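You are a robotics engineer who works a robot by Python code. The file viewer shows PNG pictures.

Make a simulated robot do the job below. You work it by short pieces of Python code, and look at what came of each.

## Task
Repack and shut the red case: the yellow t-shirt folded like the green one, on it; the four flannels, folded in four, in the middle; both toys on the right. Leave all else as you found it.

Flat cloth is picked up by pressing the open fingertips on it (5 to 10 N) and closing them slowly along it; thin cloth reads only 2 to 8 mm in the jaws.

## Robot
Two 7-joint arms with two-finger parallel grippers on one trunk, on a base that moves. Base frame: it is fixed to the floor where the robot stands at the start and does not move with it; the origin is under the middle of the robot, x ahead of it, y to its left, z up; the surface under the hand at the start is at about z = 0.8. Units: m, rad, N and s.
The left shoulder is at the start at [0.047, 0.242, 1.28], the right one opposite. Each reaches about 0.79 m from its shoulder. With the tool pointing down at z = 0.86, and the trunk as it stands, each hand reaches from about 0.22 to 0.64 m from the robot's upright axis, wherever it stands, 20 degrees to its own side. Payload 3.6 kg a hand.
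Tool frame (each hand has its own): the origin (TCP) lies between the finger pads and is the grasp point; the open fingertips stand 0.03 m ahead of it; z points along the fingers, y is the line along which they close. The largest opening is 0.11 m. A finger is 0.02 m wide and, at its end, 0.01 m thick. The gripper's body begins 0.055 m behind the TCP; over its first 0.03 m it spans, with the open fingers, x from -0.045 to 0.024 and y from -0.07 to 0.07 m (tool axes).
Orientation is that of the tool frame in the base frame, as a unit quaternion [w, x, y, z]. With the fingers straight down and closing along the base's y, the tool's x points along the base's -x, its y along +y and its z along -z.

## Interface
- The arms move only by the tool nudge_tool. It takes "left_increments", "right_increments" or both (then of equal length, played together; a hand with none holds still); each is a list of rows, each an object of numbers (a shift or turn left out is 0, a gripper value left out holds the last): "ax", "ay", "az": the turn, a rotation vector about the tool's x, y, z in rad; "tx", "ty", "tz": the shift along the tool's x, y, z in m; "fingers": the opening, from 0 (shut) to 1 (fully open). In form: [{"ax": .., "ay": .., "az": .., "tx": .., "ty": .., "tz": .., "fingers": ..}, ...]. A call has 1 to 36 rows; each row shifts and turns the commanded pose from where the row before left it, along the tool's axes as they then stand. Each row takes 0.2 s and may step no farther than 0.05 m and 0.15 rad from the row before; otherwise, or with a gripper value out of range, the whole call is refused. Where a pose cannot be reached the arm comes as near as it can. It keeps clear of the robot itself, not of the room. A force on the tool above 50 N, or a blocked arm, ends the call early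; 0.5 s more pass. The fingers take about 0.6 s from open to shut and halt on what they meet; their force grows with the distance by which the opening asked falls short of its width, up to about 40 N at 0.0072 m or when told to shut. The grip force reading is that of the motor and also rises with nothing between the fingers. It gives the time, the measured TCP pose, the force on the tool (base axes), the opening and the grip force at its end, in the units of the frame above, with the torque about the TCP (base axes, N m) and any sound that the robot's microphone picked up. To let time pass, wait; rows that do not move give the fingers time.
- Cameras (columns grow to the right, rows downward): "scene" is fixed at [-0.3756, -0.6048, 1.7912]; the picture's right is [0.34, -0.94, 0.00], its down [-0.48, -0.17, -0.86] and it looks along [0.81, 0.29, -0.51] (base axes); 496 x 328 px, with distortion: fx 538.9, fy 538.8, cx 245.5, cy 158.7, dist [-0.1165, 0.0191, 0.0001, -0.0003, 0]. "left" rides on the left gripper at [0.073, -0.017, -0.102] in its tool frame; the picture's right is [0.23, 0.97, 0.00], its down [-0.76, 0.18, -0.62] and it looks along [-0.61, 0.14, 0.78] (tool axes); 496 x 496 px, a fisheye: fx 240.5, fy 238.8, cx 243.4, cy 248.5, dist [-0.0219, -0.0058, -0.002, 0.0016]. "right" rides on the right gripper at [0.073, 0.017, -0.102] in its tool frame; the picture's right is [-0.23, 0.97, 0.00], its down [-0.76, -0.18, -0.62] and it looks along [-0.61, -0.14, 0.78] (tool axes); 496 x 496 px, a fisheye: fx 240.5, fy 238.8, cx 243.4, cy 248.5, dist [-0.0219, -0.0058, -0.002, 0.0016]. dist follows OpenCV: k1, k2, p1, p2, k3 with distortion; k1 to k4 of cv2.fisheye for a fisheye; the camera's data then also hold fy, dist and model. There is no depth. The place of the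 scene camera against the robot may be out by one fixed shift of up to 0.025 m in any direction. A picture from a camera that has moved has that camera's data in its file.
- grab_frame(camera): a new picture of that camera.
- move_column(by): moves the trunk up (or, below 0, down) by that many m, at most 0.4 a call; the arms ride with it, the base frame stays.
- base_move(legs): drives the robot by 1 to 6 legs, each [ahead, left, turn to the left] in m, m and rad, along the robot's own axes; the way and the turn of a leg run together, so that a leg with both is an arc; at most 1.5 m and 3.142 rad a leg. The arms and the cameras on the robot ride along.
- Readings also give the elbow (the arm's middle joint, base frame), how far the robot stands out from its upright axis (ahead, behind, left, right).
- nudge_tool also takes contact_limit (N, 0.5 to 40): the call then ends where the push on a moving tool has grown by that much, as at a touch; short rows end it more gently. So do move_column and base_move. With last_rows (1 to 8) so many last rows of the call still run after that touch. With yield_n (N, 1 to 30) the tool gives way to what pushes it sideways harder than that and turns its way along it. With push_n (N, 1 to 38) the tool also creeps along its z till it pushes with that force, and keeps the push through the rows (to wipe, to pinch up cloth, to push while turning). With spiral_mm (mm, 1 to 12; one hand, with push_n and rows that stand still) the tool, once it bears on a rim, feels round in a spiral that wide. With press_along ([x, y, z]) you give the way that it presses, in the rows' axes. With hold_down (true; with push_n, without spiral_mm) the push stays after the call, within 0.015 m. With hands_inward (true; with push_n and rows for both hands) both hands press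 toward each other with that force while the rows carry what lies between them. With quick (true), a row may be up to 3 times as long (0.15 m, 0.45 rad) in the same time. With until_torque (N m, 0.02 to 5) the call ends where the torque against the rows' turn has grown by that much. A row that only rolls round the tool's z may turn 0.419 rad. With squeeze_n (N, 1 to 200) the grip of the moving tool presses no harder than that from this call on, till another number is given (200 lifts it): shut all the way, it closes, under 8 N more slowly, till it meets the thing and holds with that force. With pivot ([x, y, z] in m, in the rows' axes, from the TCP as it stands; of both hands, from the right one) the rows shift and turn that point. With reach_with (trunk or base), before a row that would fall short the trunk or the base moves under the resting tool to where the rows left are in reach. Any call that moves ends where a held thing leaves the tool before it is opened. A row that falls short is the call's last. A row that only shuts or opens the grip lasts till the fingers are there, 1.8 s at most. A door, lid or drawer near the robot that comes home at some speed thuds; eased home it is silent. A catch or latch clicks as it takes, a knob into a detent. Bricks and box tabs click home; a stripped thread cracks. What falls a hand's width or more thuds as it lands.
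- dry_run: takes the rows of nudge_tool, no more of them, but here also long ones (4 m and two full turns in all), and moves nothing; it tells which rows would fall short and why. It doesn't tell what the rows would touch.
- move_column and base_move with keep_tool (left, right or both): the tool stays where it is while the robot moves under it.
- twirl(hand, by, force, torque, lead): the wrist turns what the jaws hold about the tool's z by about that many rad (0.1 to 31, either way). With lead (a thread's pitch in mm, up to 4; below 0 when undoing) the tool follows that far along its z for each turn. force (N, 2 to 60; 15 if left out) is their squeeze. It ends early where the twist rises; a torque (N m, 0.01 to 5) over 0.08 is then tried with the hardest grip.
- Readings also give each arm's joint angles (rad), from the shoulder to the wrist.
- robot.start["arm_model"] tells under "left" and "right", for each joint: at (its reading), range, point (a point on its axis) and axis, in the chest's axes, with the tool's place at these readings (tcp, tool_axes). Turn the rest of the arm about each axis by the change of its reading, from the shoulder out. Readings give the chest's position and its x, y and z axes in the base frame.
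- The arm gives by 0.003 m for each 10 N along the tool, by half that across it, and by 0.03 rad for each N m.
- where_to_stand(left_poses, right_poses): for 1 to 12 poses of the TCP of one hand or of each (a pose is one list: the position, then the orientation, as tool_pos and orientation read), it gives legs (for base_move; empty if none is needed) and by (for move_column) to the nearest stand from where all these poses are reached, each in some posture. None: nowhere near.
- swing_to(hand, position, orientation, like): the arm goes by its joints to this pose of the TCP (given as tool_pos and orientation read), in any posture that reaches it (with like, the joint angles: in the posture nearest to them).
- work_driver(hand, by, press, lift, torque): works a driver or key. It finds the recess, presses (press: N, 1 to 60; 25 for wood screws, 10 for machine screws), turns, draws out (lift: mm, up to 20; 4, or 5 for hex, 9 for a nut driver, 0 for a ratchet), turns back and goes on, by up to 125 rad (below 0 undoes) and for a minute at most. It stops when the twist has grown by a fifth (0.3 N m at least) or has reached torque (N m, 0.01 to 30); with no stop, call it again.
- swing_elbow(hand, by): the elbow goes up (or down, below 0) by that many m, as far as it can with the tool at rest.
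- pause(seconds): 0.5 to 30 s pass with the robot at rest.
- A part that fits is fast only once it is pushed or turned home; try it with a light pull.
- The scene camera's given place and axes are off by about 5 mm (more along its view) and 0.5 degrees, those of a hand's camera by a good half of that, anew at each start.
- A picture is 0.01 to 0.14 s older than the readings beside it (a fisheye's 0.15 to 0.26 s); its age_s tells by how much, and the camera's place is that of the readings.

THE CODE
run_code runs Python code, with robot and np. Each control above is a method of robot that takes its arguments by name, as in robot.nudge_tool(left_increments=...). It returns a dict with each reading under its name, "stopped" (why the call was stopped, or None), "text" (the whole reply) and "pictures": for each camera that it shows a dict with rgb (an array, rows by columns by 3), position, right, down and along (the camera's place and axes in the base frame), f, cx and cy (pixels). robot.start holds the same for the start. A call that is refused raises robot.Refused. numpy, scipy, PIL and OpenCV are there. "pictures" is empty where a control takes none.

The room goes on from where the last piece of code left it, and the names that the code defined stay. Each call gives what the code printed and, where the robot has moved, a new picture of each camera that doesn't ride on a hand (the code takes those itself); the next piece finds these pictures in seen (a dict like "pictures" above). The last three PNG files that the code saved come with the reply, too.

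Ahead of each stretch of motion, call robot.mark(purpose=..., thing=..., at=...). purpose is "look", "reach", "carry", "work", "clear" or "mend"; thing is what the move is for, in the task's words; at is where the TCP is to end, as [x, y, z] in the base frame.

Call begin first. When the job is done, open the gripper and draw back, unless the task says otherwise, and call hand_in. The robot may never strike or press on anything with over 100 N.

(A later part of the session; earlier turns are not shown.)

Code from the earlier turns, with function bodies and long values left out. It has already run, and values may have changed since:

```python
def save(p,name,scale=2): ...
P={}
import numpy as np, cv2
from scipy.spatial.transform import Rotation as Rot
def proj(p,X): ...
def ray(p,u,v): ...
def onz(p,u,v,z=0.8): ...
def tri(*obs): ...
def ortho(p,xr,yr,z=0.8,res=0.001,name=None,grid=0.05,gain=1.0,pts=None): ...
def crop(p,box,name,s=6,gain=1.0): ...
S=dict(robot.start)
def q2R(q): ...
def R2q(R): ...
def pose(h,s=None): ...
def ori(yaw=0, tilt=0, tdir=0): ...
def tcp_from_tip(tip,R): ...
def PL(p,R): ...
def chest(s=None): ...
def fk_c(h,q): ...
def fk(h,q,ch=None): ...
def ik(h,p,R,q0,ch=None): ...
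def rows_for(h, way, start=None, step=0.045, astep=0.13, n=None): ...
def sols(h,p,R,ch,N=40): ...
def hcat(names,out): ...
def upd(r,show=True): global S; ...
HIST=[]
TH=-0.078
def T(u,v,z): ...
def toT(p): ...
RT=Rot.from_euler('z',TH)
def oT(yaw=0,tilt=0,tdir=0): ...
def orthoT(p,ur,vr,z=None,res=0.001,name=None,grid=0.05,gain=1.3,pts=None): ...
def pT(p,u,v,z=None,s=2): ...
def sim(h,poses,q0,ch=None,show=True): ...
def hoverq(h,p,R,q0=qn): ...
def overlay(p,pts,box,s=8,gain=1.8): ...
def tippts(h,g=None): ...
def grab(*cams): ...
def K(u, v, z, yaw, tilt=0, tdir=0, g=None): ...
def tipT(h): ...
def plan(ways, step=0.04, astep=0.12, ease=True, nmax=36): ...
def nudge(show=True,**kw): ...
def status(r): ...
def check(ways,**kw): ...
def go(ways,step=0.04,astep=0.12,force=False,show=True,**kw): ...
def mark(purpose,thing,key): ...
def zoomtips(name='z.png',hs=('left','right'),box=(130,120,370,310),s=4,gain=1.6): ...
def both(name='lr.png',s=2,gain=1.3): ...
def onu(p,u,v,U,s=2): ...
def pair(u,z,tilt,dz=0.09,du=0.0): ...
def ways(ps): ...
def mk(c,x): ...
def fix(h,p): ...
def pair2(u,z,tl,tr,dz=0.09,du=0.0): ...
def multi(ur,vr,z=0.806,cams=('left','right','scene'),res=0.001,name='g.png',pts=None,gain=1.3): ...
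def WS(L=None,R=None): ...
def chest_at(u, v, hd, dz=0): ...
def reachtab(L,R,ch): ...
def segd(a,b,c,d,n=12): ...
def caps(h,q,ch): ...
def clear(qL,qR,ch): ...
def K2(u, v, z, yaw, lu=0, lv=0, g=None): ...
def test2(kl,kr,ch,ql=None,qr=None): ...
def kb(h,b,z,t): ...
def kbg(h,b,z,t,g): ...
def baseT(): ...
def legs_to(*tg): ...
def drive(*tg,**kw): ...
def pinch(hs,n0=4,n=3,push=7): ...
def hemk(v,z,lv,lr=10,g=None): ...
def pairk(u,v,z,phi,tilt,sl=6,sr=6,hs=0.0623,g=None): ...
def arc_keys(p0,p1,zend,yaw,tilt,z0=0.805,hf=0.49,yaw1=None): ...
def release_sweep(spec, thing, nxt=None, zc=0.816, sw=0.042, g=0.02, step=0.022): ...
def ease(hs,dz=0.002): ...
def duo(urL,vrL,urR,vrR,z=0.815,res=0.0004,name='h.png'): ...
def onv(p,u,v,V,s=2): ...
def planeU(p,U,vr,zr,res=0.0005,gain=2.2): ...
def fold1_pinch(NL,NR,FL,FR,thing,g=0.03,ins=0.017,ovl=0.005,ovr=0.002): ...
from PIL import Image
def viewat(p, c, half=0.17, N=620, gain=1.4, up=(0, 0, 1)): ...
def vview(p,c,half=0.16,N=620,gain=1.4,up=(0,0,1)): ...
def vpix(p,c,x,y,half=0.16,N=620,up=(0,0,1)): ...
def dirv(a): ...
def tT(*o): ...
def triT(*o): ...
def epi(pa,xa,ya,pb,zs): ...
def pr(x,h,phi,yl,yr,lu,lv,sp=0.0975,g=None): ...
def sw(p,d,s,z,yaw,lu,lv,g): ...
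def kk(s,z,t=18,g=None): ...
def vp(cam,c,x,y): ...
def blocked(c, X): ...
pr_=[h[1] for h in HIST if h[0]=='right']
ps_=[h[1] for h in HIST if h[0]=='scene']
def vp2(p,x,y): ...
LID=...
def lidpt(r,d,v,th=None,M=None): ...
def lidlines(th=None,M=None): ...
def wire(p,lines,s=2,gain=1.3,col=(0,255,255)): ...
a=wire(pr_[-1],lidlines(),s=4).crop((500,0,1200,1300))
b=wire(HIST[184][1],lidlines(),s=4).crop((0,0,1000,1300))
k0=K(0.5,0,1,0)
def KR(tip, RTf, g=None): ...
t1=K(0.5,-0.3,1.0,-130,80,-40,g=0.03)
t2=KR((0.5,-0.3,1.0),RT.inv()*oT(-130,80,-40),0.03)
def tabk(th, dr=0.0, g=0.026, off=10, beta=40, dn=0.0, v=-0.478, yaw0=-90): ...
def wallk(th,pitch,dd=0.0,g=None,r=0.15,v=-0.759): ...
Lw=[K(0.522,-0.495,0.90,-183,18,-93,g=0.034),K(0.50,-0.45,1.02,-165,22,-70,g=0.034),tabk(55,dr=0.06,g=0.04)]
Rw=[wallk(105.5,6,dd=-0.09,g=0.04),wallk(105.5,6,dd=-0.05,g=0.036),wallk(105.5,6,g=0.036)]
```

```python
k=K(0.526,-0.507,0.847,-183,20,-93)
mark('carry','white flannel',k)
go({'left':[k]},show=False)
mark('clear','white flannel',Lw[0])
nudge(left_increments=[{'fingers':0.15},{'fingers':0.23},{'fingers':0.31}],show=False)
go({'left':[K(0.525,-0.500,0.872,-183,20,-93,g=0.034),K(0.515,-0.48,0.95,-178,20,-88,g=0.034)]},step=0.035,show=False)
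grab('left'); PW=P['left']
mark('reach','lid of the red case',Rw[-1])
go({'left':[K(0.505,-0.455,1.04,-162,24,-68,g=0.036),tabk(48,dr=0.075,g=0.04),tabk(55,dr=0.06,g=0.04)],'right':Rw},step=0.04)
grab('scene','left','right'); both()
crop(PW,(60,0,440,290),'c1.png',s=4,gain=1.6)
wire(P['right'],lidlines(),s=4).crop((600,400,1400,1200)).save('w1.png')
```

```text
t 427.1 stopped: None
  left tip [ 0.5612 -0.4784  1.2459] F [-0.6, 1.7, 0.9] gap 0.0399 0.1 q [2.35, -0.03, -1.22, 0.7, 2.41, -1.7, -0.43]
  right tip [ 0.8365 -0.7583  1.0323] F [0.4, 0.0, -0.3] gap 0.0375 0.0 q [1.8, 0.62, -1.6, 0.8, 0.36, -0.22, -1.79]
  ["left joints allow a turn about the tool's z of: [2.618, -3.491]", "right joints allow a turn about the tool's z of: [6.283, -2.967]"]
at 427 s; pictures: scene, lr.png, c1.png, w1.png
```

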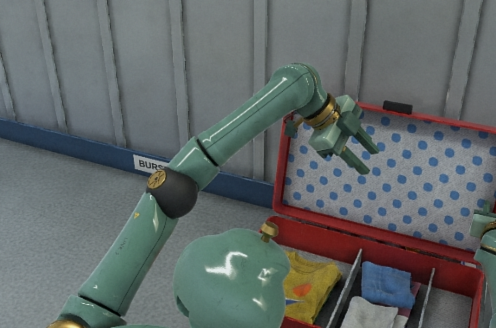

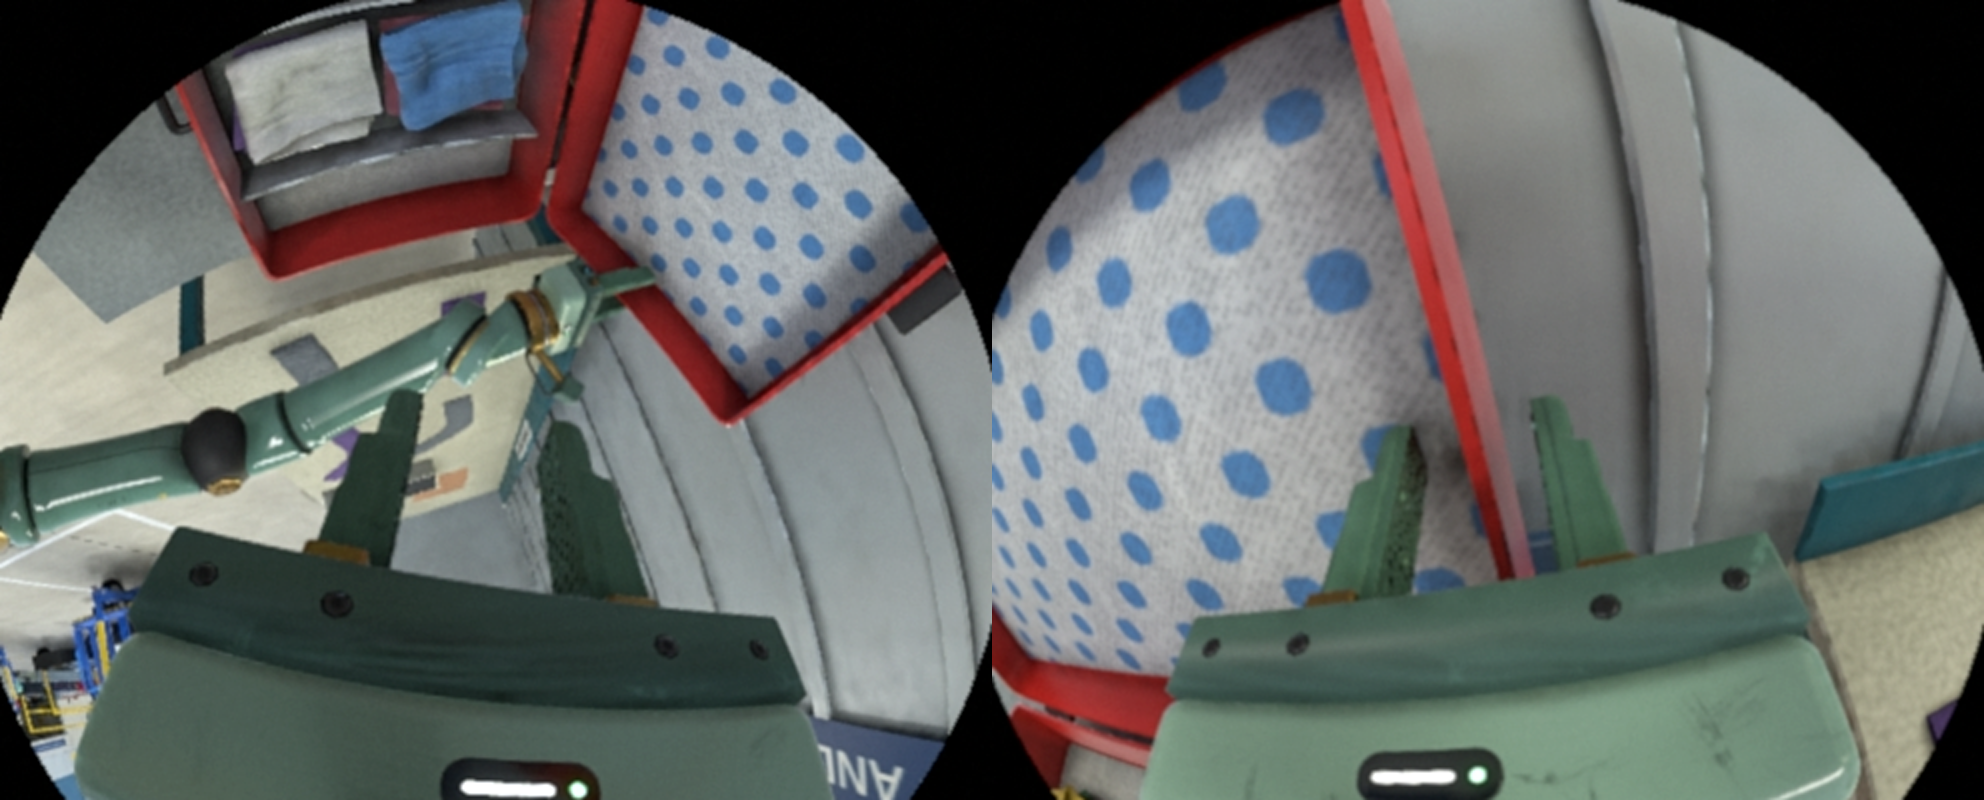

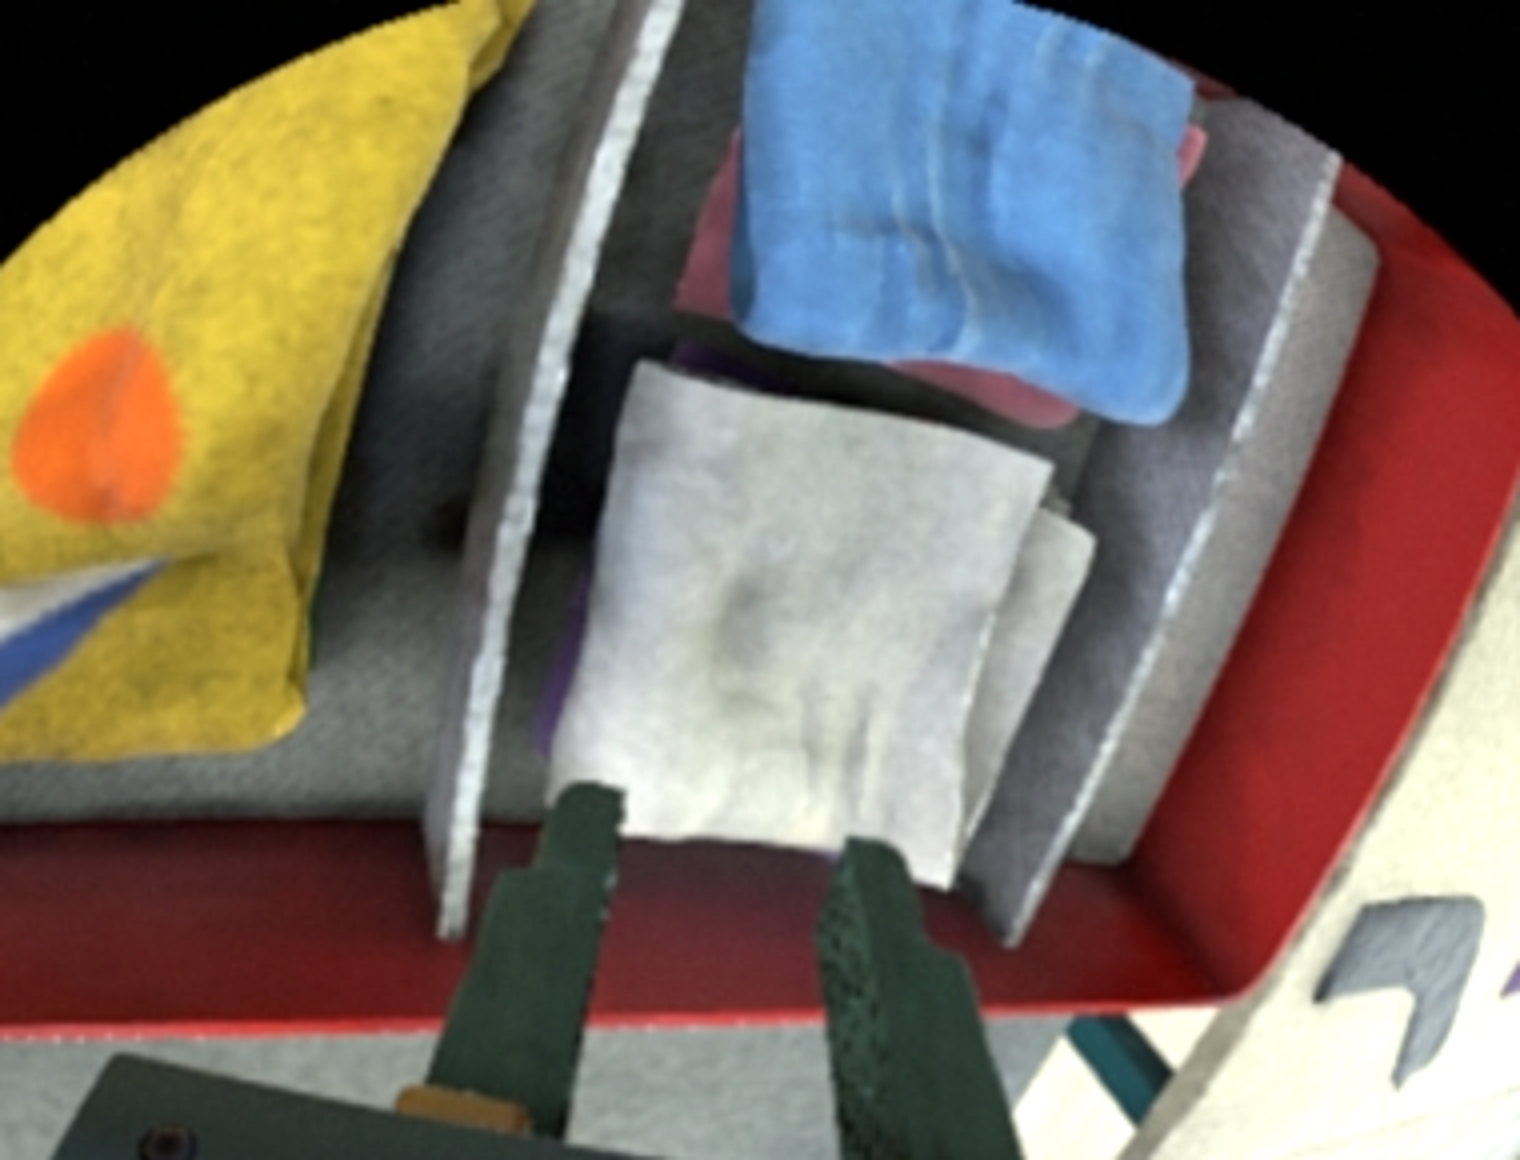

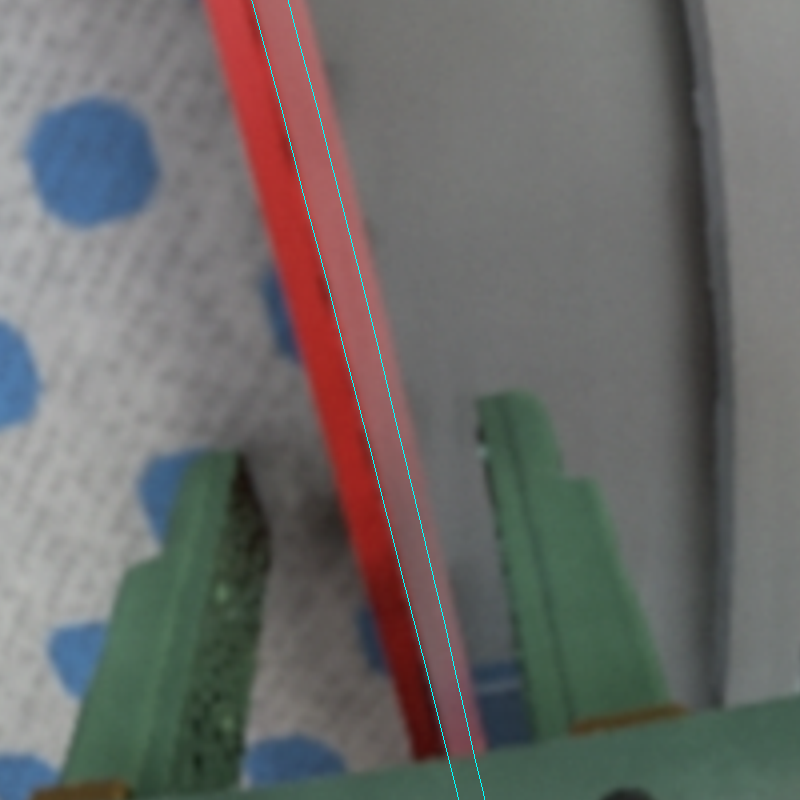

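```python
mark('work','lid of the red case',wallk(55,-10))
F0=np.array(S['right_contact_force'])
nudge(right_increments=[{'fingers':0.2,'ty':0.001},{'fingers':0.1},{'fingers':0.0}],squeeze_n=16)
go({'right':[wallk(98,3,v=-0.7595),wallk(88,0,v=-0.7595)]},step=0.012,contact_limit=18)
print(np.array(S['right_contact_force'])-F0,S['right_wrist_torque'])
grab('scene','left','right'); both()
wire(P['scene'],lidlines(88),s=4).crop((800,200,1984,1312)).save('w2.png')
```

```text
t 429.6 stopped: None
  left tip [ 0.5619 -0.4793  1.2457] F [-0.7, 1.2, 1.0] gap 0.0399 0.0 q [2.35, -0.03, -1.22, 0.71, 2.41, -1.7, -0.43]
  right tip [ 0.837  -0.7625  1.0311] F [0.0, -2.5, -0.3] gap 0.0048 15.9 q [1.8, 0.61, -1.6, 0.79, 0.36, -0.24, -1.79]
  ["right joints allow a turn about the tool's z of: [6.283, -2.967]"]
t 431.8 stopped: None
  left tip [ 0.5624 -0.4794  1.2454] F [-0.6, 1.0, 1.0] gap 0.0399 0.0 q [2.35, -0.03, -1.22, 0.71, 2.41, -1.7, -0.43]
  right tip [ 0.794  -0.7614  1.0436] F [4.3, -5.0, 0.5] gap 0.0051 17.1 q [1.57, 0.79, -1.23, 1.16, 0.03, -0.41, -1.65]
  ["right joints allow a turn about the tool's z of: [6.283, -2.793]"]
[ 3.9 -5.   0.8] [-0.25, -0.52, -0.65]
at 432 s; pictures: scene, lr.png, w2.png
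```

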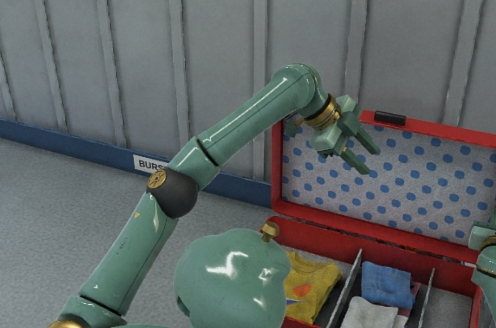

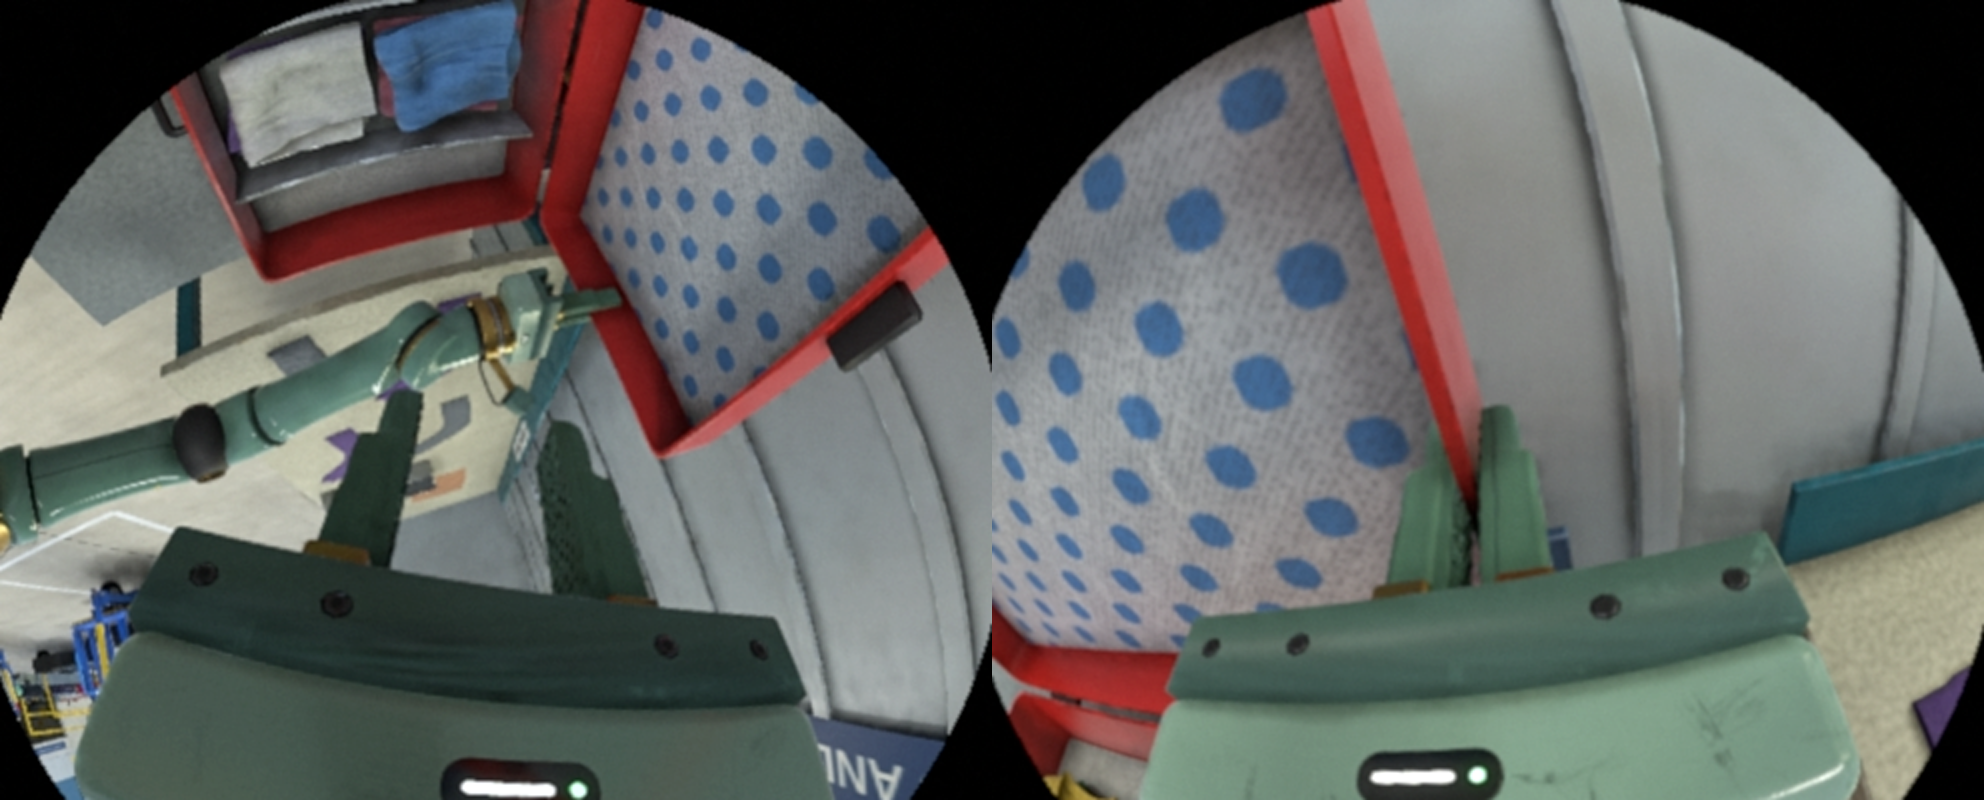

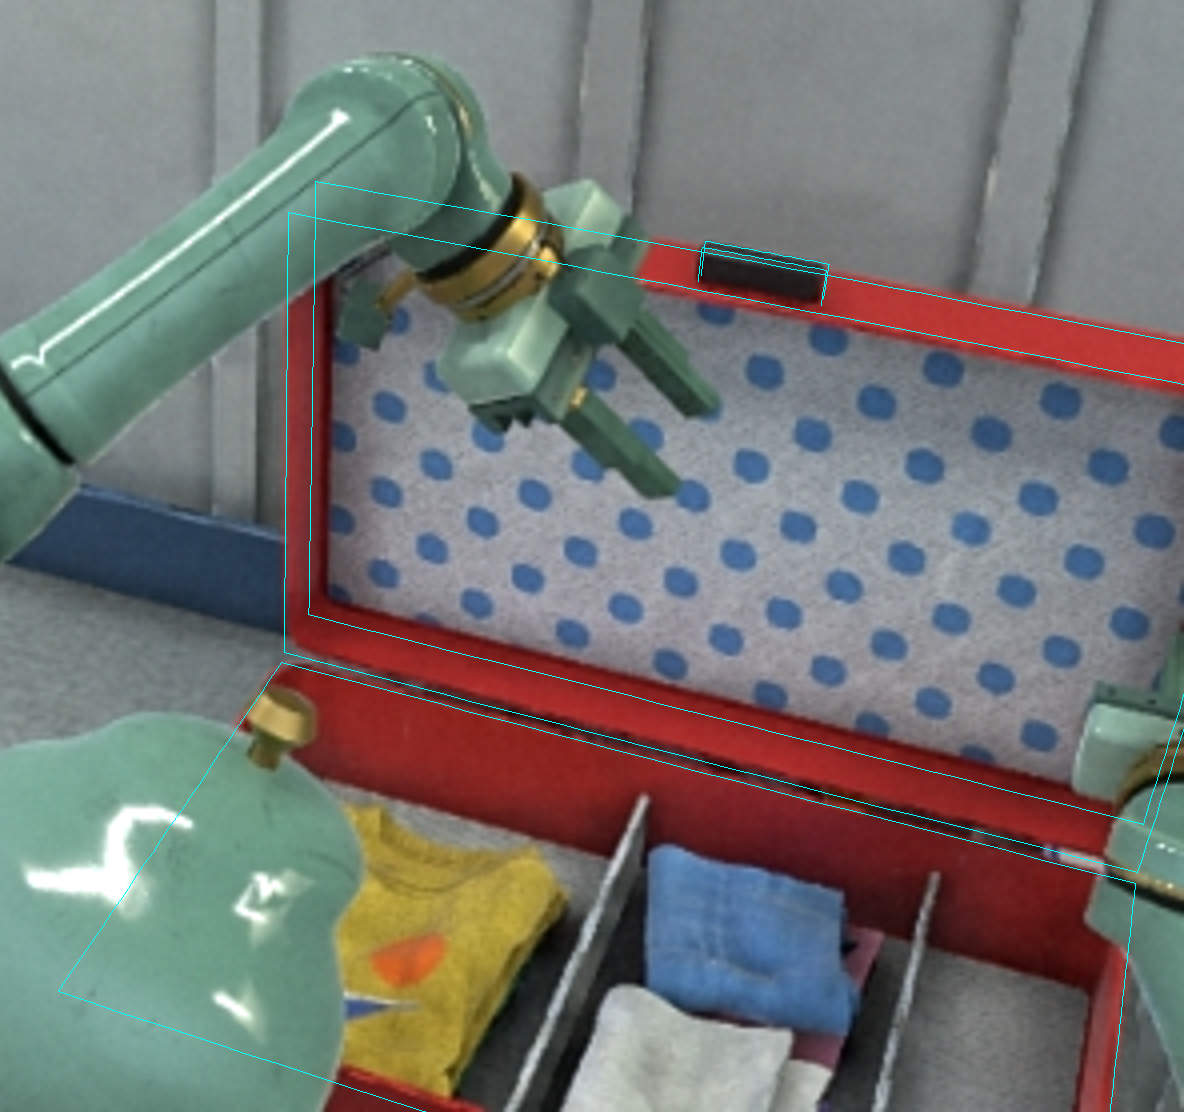

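```python
def wallk(th,pitch,dd=0.0,g=None,r=0.15,v=-0.763,hd=-1.0):
    c=lidpt(r,0.014,v,th); R=Rot.from_euler('z',hd,degrees=True)*RT.inv()*oT(180,90-pitch,0)
    return KR(c+(0.012+dd)*R.apply([0,0,1]),R,g)
go({'right':[wallk(78,-4),wallk(66,-9),wallk(55,-13)]},step=0.012,contact_limit=20)
print(np.array(S['right_contact_force'])-F0,S['right_wrist_torque'])
grab('scene','left','right'); both()
wire(P['scene'],lidlines(55),s=4).crop((800,200,1984,1312)).save('w2.png')
wire(P['left'],lidlines(55),s=4).crop((400,300,1500,1200)).save('w1.png')
```

```text
t 435.9 stopped: None
  left tip [ 0.5622 -0.4778  1.2455] F [-0.6, 1.1, 1.0] gap 0.0399 0.0 q [2.35, -0.03, -1.22, 0.71, 2.41, -1.7, -0.43]
  right tip [ 0.7081 -0.7592  1.0242] F [3.1, 5.9, -0.6] gap 0.0054 17.6 q [1.06, 0.91, -0.76, 1.57, -0.55, -0.52, -1.29]
  ["right joints allow a turn about the tool's z of: [6.283, -2.793]"]
[ 2.7  5.9 -0.3] [-0.29, -0.53, -0.6]
at 436 s; pictures: scene, lr.png, w2.png, w1.png
```

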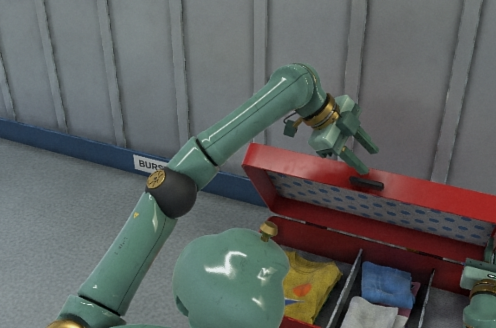

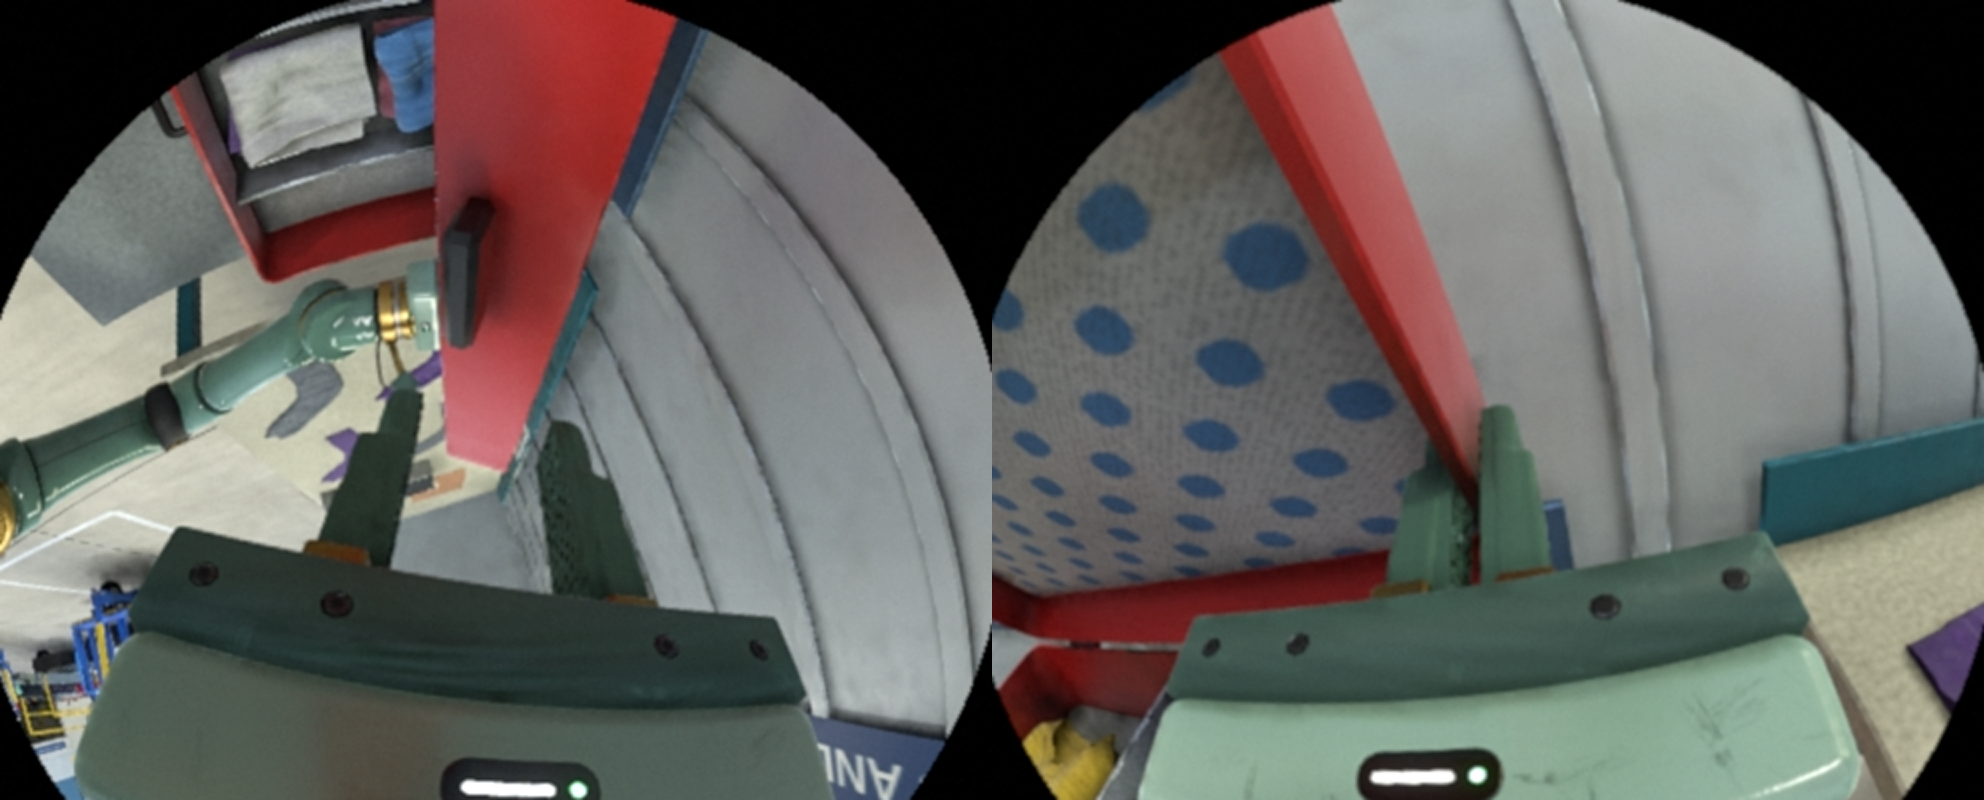

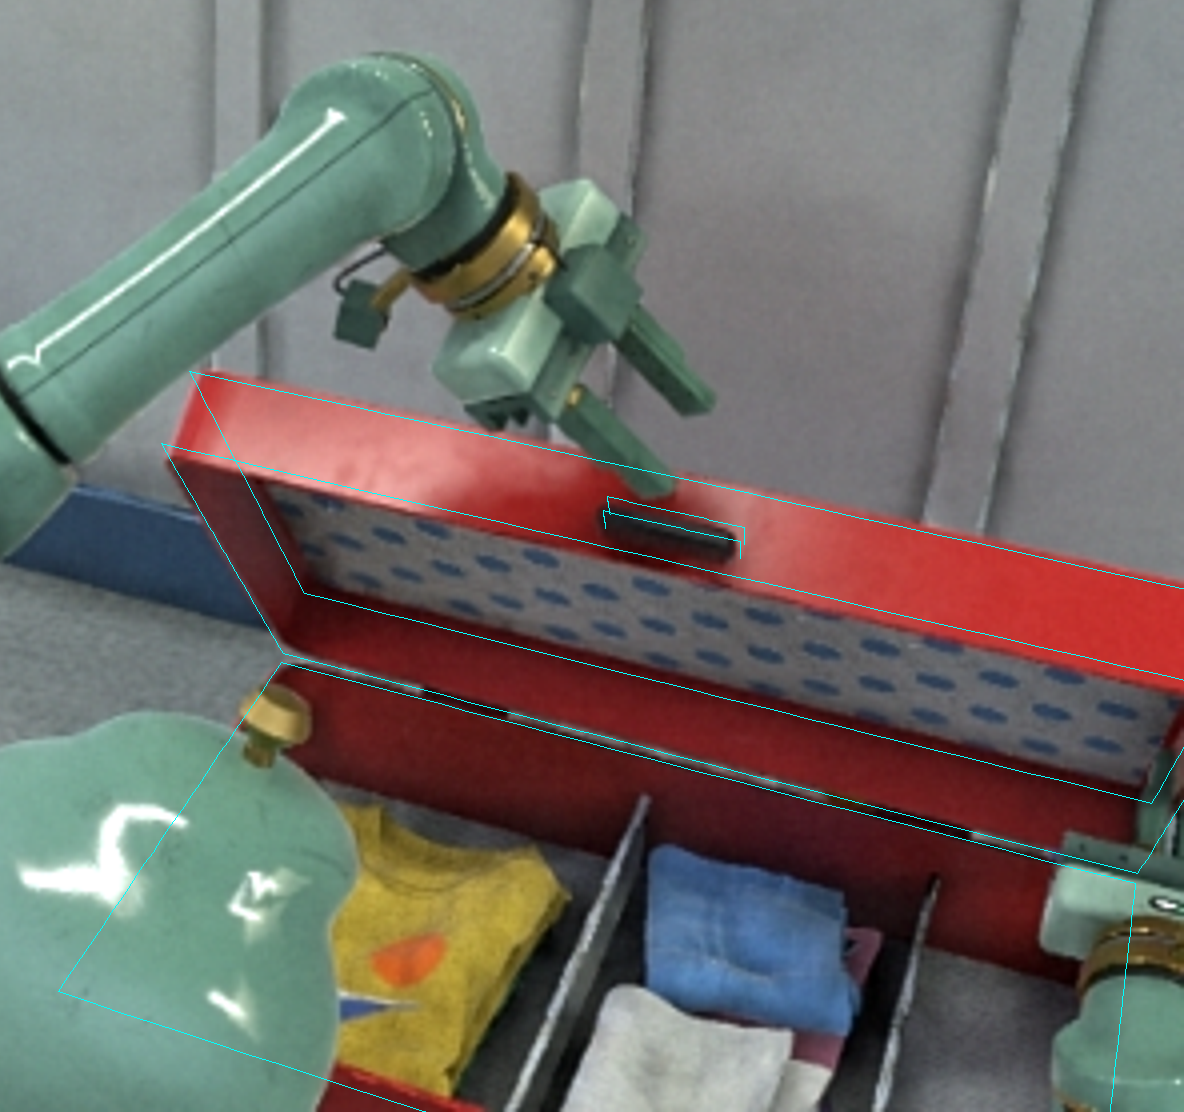

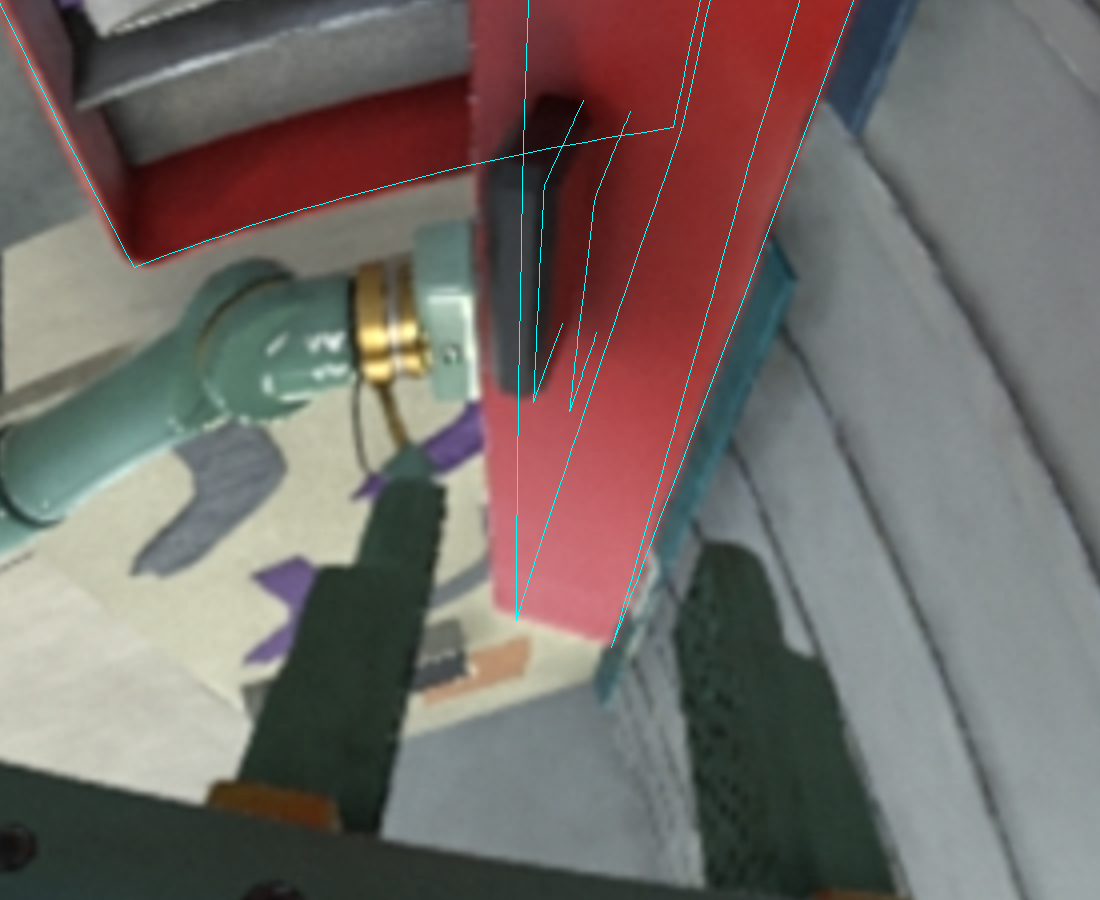

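```python
LID.update(ts=0.009,tt=0.009)
ks=[tabk(54,dr=0.025,g=0.038,dn=-0.010),tabk(54,dr=0.002,g=0.034,dn=-0.007)]
mark('reach','lid of the red case',ks[-1])
go({'left':ks},step=0.02,contact_limit=6)
grab('scene','left')
wire(P['left'],lidlines(54),s=5).crop((800,600,1700,1500)).save('w1.png')
wire(P['scene'],lidlines(54),s=10).crop((3200,1400,4100,2100)).save('w2.png')
```

```text
t 439.4 stopped: None
  left tip [ 0.5764 -0.4779  1.188 ] F [-1.2, 2.6, 2.0] gap 0.0336 0.0 q [2.24, 0.07, -1.29, 0.93, 2.31, -1.52, -0.44]
  right tip [ 0.7075 -0.7593  1.0237] F [0.4, 6.2, -0.5] gap 0.0054 17.7 q [1.06, 0.91, -0.76, 1.57, -0.54, -0.52, -1.29]
  ["left joints allow a turn about the tool's z of: [2.618, -3.665]"]
at 439 s; pictures: scene, w1.png, w2.png
```

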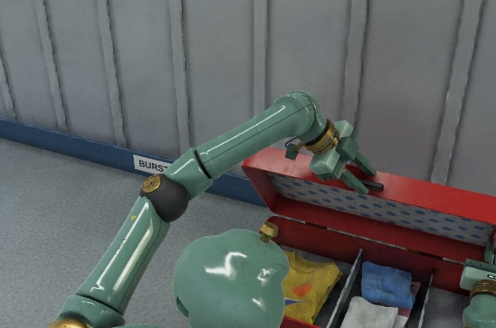

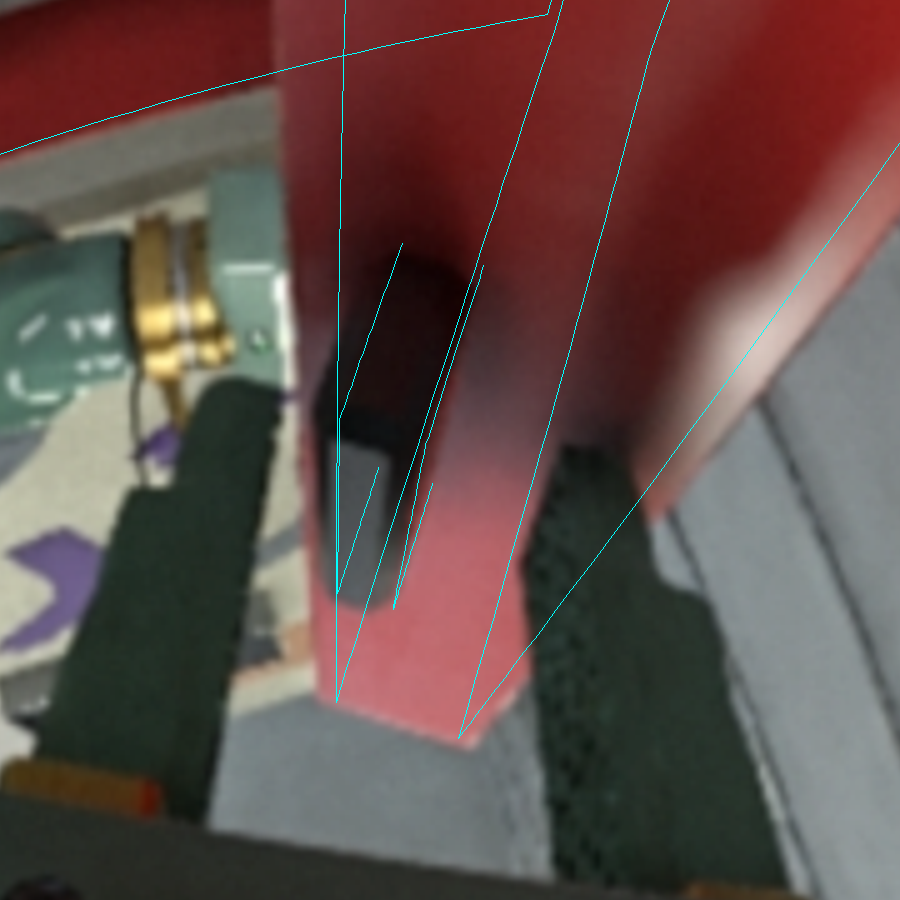

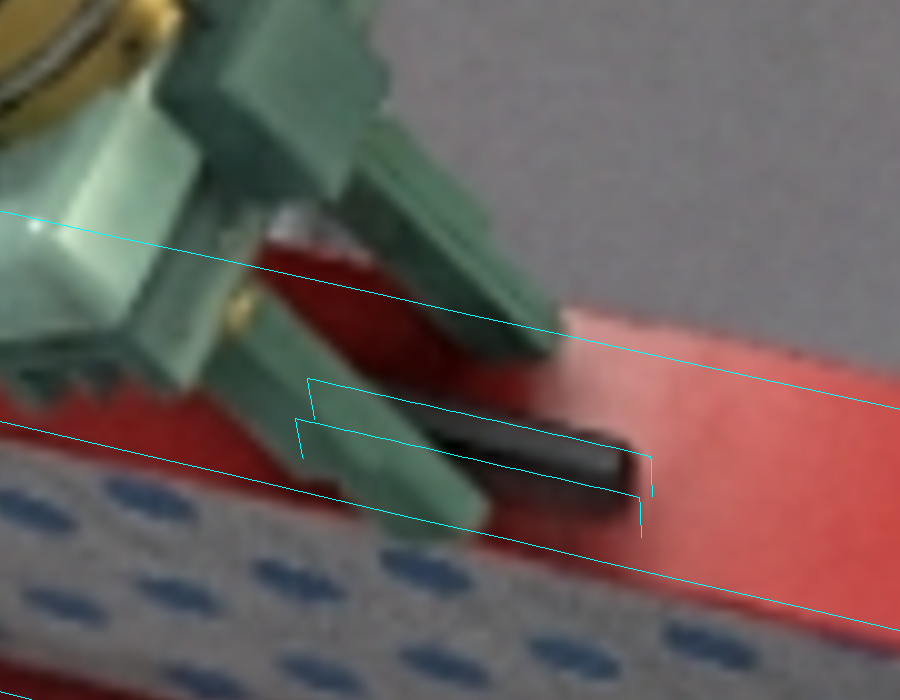

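```python
go({'left':[tabk(54,dr=0.005,g=0.022,dn=-0.002)]},step=0.02)
k1=wallk(55,-13,dd=-0.045,g=0.03,v=-0.762)
k2=K(0.665,-0.85,1.02,180,92,-3,g=0.04)
mark('clear','lid of the red case',k2)
nudge(right_increments=[{'fingers':0.12},{'fingers':0.27}],squeeze_n=200)
go({'right':[k1,k2]},step=0.03)
grab('scene','left')
wire(P['left'],lidlines(54),s=5).crop((800,600,1700,1500)).save('w1.png')
```

```text
t 440.3 stopped: None
  left tip [ 0.5753 -0.4788  1.1882] F [-0.8, 1.2, 0.6] gap 0.0219 0.0 q [2.24, 0.07, -1.29, 0.94, 2.3, -1.52, -0.43]
  right tip [ 0.7077 -0.7595  1.024 ] F [1.2, 6.7, 0.6] gap 0.0054 17.7 q [1.06, 0.91, -0.76, 1.57, -0.54, -0.52, -1.3]
  ["left joints allow a turn about the tool's z of: [2.618, -3.665]"]
t 441.9 stopped: None
  left tip [ 0.5753 -0.48    1.1883] F [-1.3, 0.9, 0.7] gap 0.0219 0.7 q [2.24, 0.07, -1.29, 0.94, 2.3, -1.52, -0.43]
  right tip [ 0.7076 -0.7597  1.0234] F [0.4, -0.2, -0.3] gap 0.03 0.0 q [1.07, 0.91, -0.77, 1.57, -0.52, -0.54, -1.31]
  ["right joints allow a turn about the tool's z of: [6.283, -2.793]"]
t 443.4 stopped: None
  left tip [ 0.5753 -0.4799  1.1882] F [-1.3, 1.4, 1.0] gap 0.0219 0.8 q [2.24, 0.07, -1.29, 0.94, 2.3, -1.52, -0.43]
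  right tip [ 0.6675 -0.8538  1.0187] F [0.3, 0.0, -0.5] gap 0.0387 0.0 q [1.14, 1.24, -0.9, 1.64, -0.13, -0.4, -1.48]
  ["right joints allow a turn about the tool's z of: [6.283, -2.443]"]
at 443 s; pictures: scene, w1.png
```

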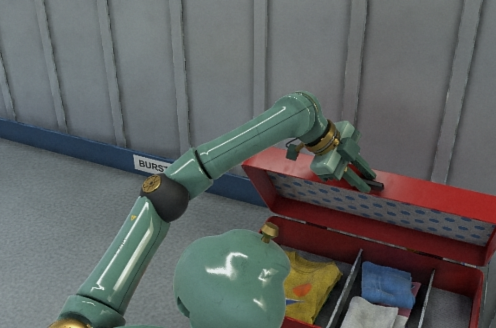

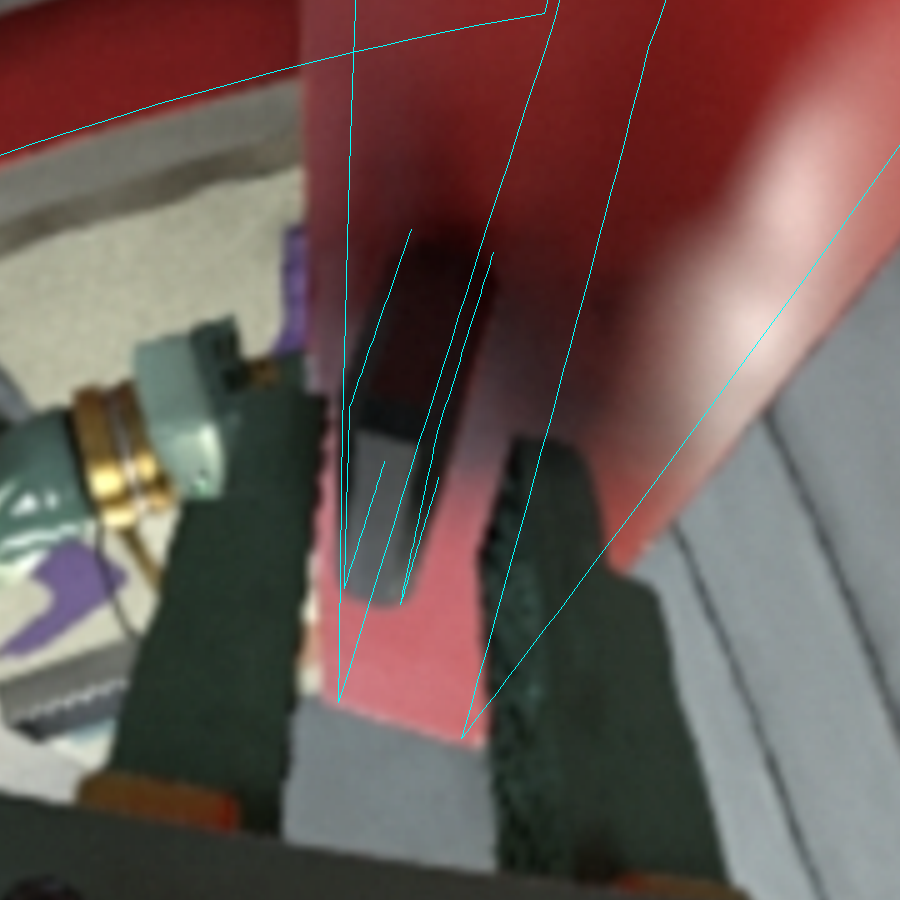

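```python
kl=[tabk(t,dr=0.005,g=0.022,dn=-0.002) for t in (42,30,18,7)]
kr=[K(0.685,-0.865,1.04,180,80,0,g=0.05),K(0.72,-0.865,1.06,183,66,3,g=0.06),K(0.755,-0.83,1.06,188,56,8,g=0.07),K(0.77,-0.76,1.05,192,50,12,g=0.07)]
mark('work','lid of the red case',kl[-1])
go({'left':kl,'right':kr},step=0.022)
grab('scene','left','right'); both()
crop(P['scene'],(200,120,496,328),'c1.png',s=5,gain=1.2)
```

```text
t 447.1 stopped: None
  left tip [ 0.42   -0.4762  0.95  ] F [-0.1, 1.2, -0.3] gap 0.0219 0.7 q [1.74, 0.33, -1.76, 2.34, 0.48, -1.53, 0.55]
  right tip [ 0.77   -0.7597  1.0502] F [0.1, 0.0, -0.4] gap 0.0705 0.1 q [1.83, 0.57, -0.92, 0.7, 1.57, -1.31, -2.97]
  ["left joints allow a turn about the tool's z of: [4.887, -3.491]", "right joints allow a turn about the tool's z of: [5.934, 0.0]"]
at 447 s; pictures: scene, lr.png, c1.png
```

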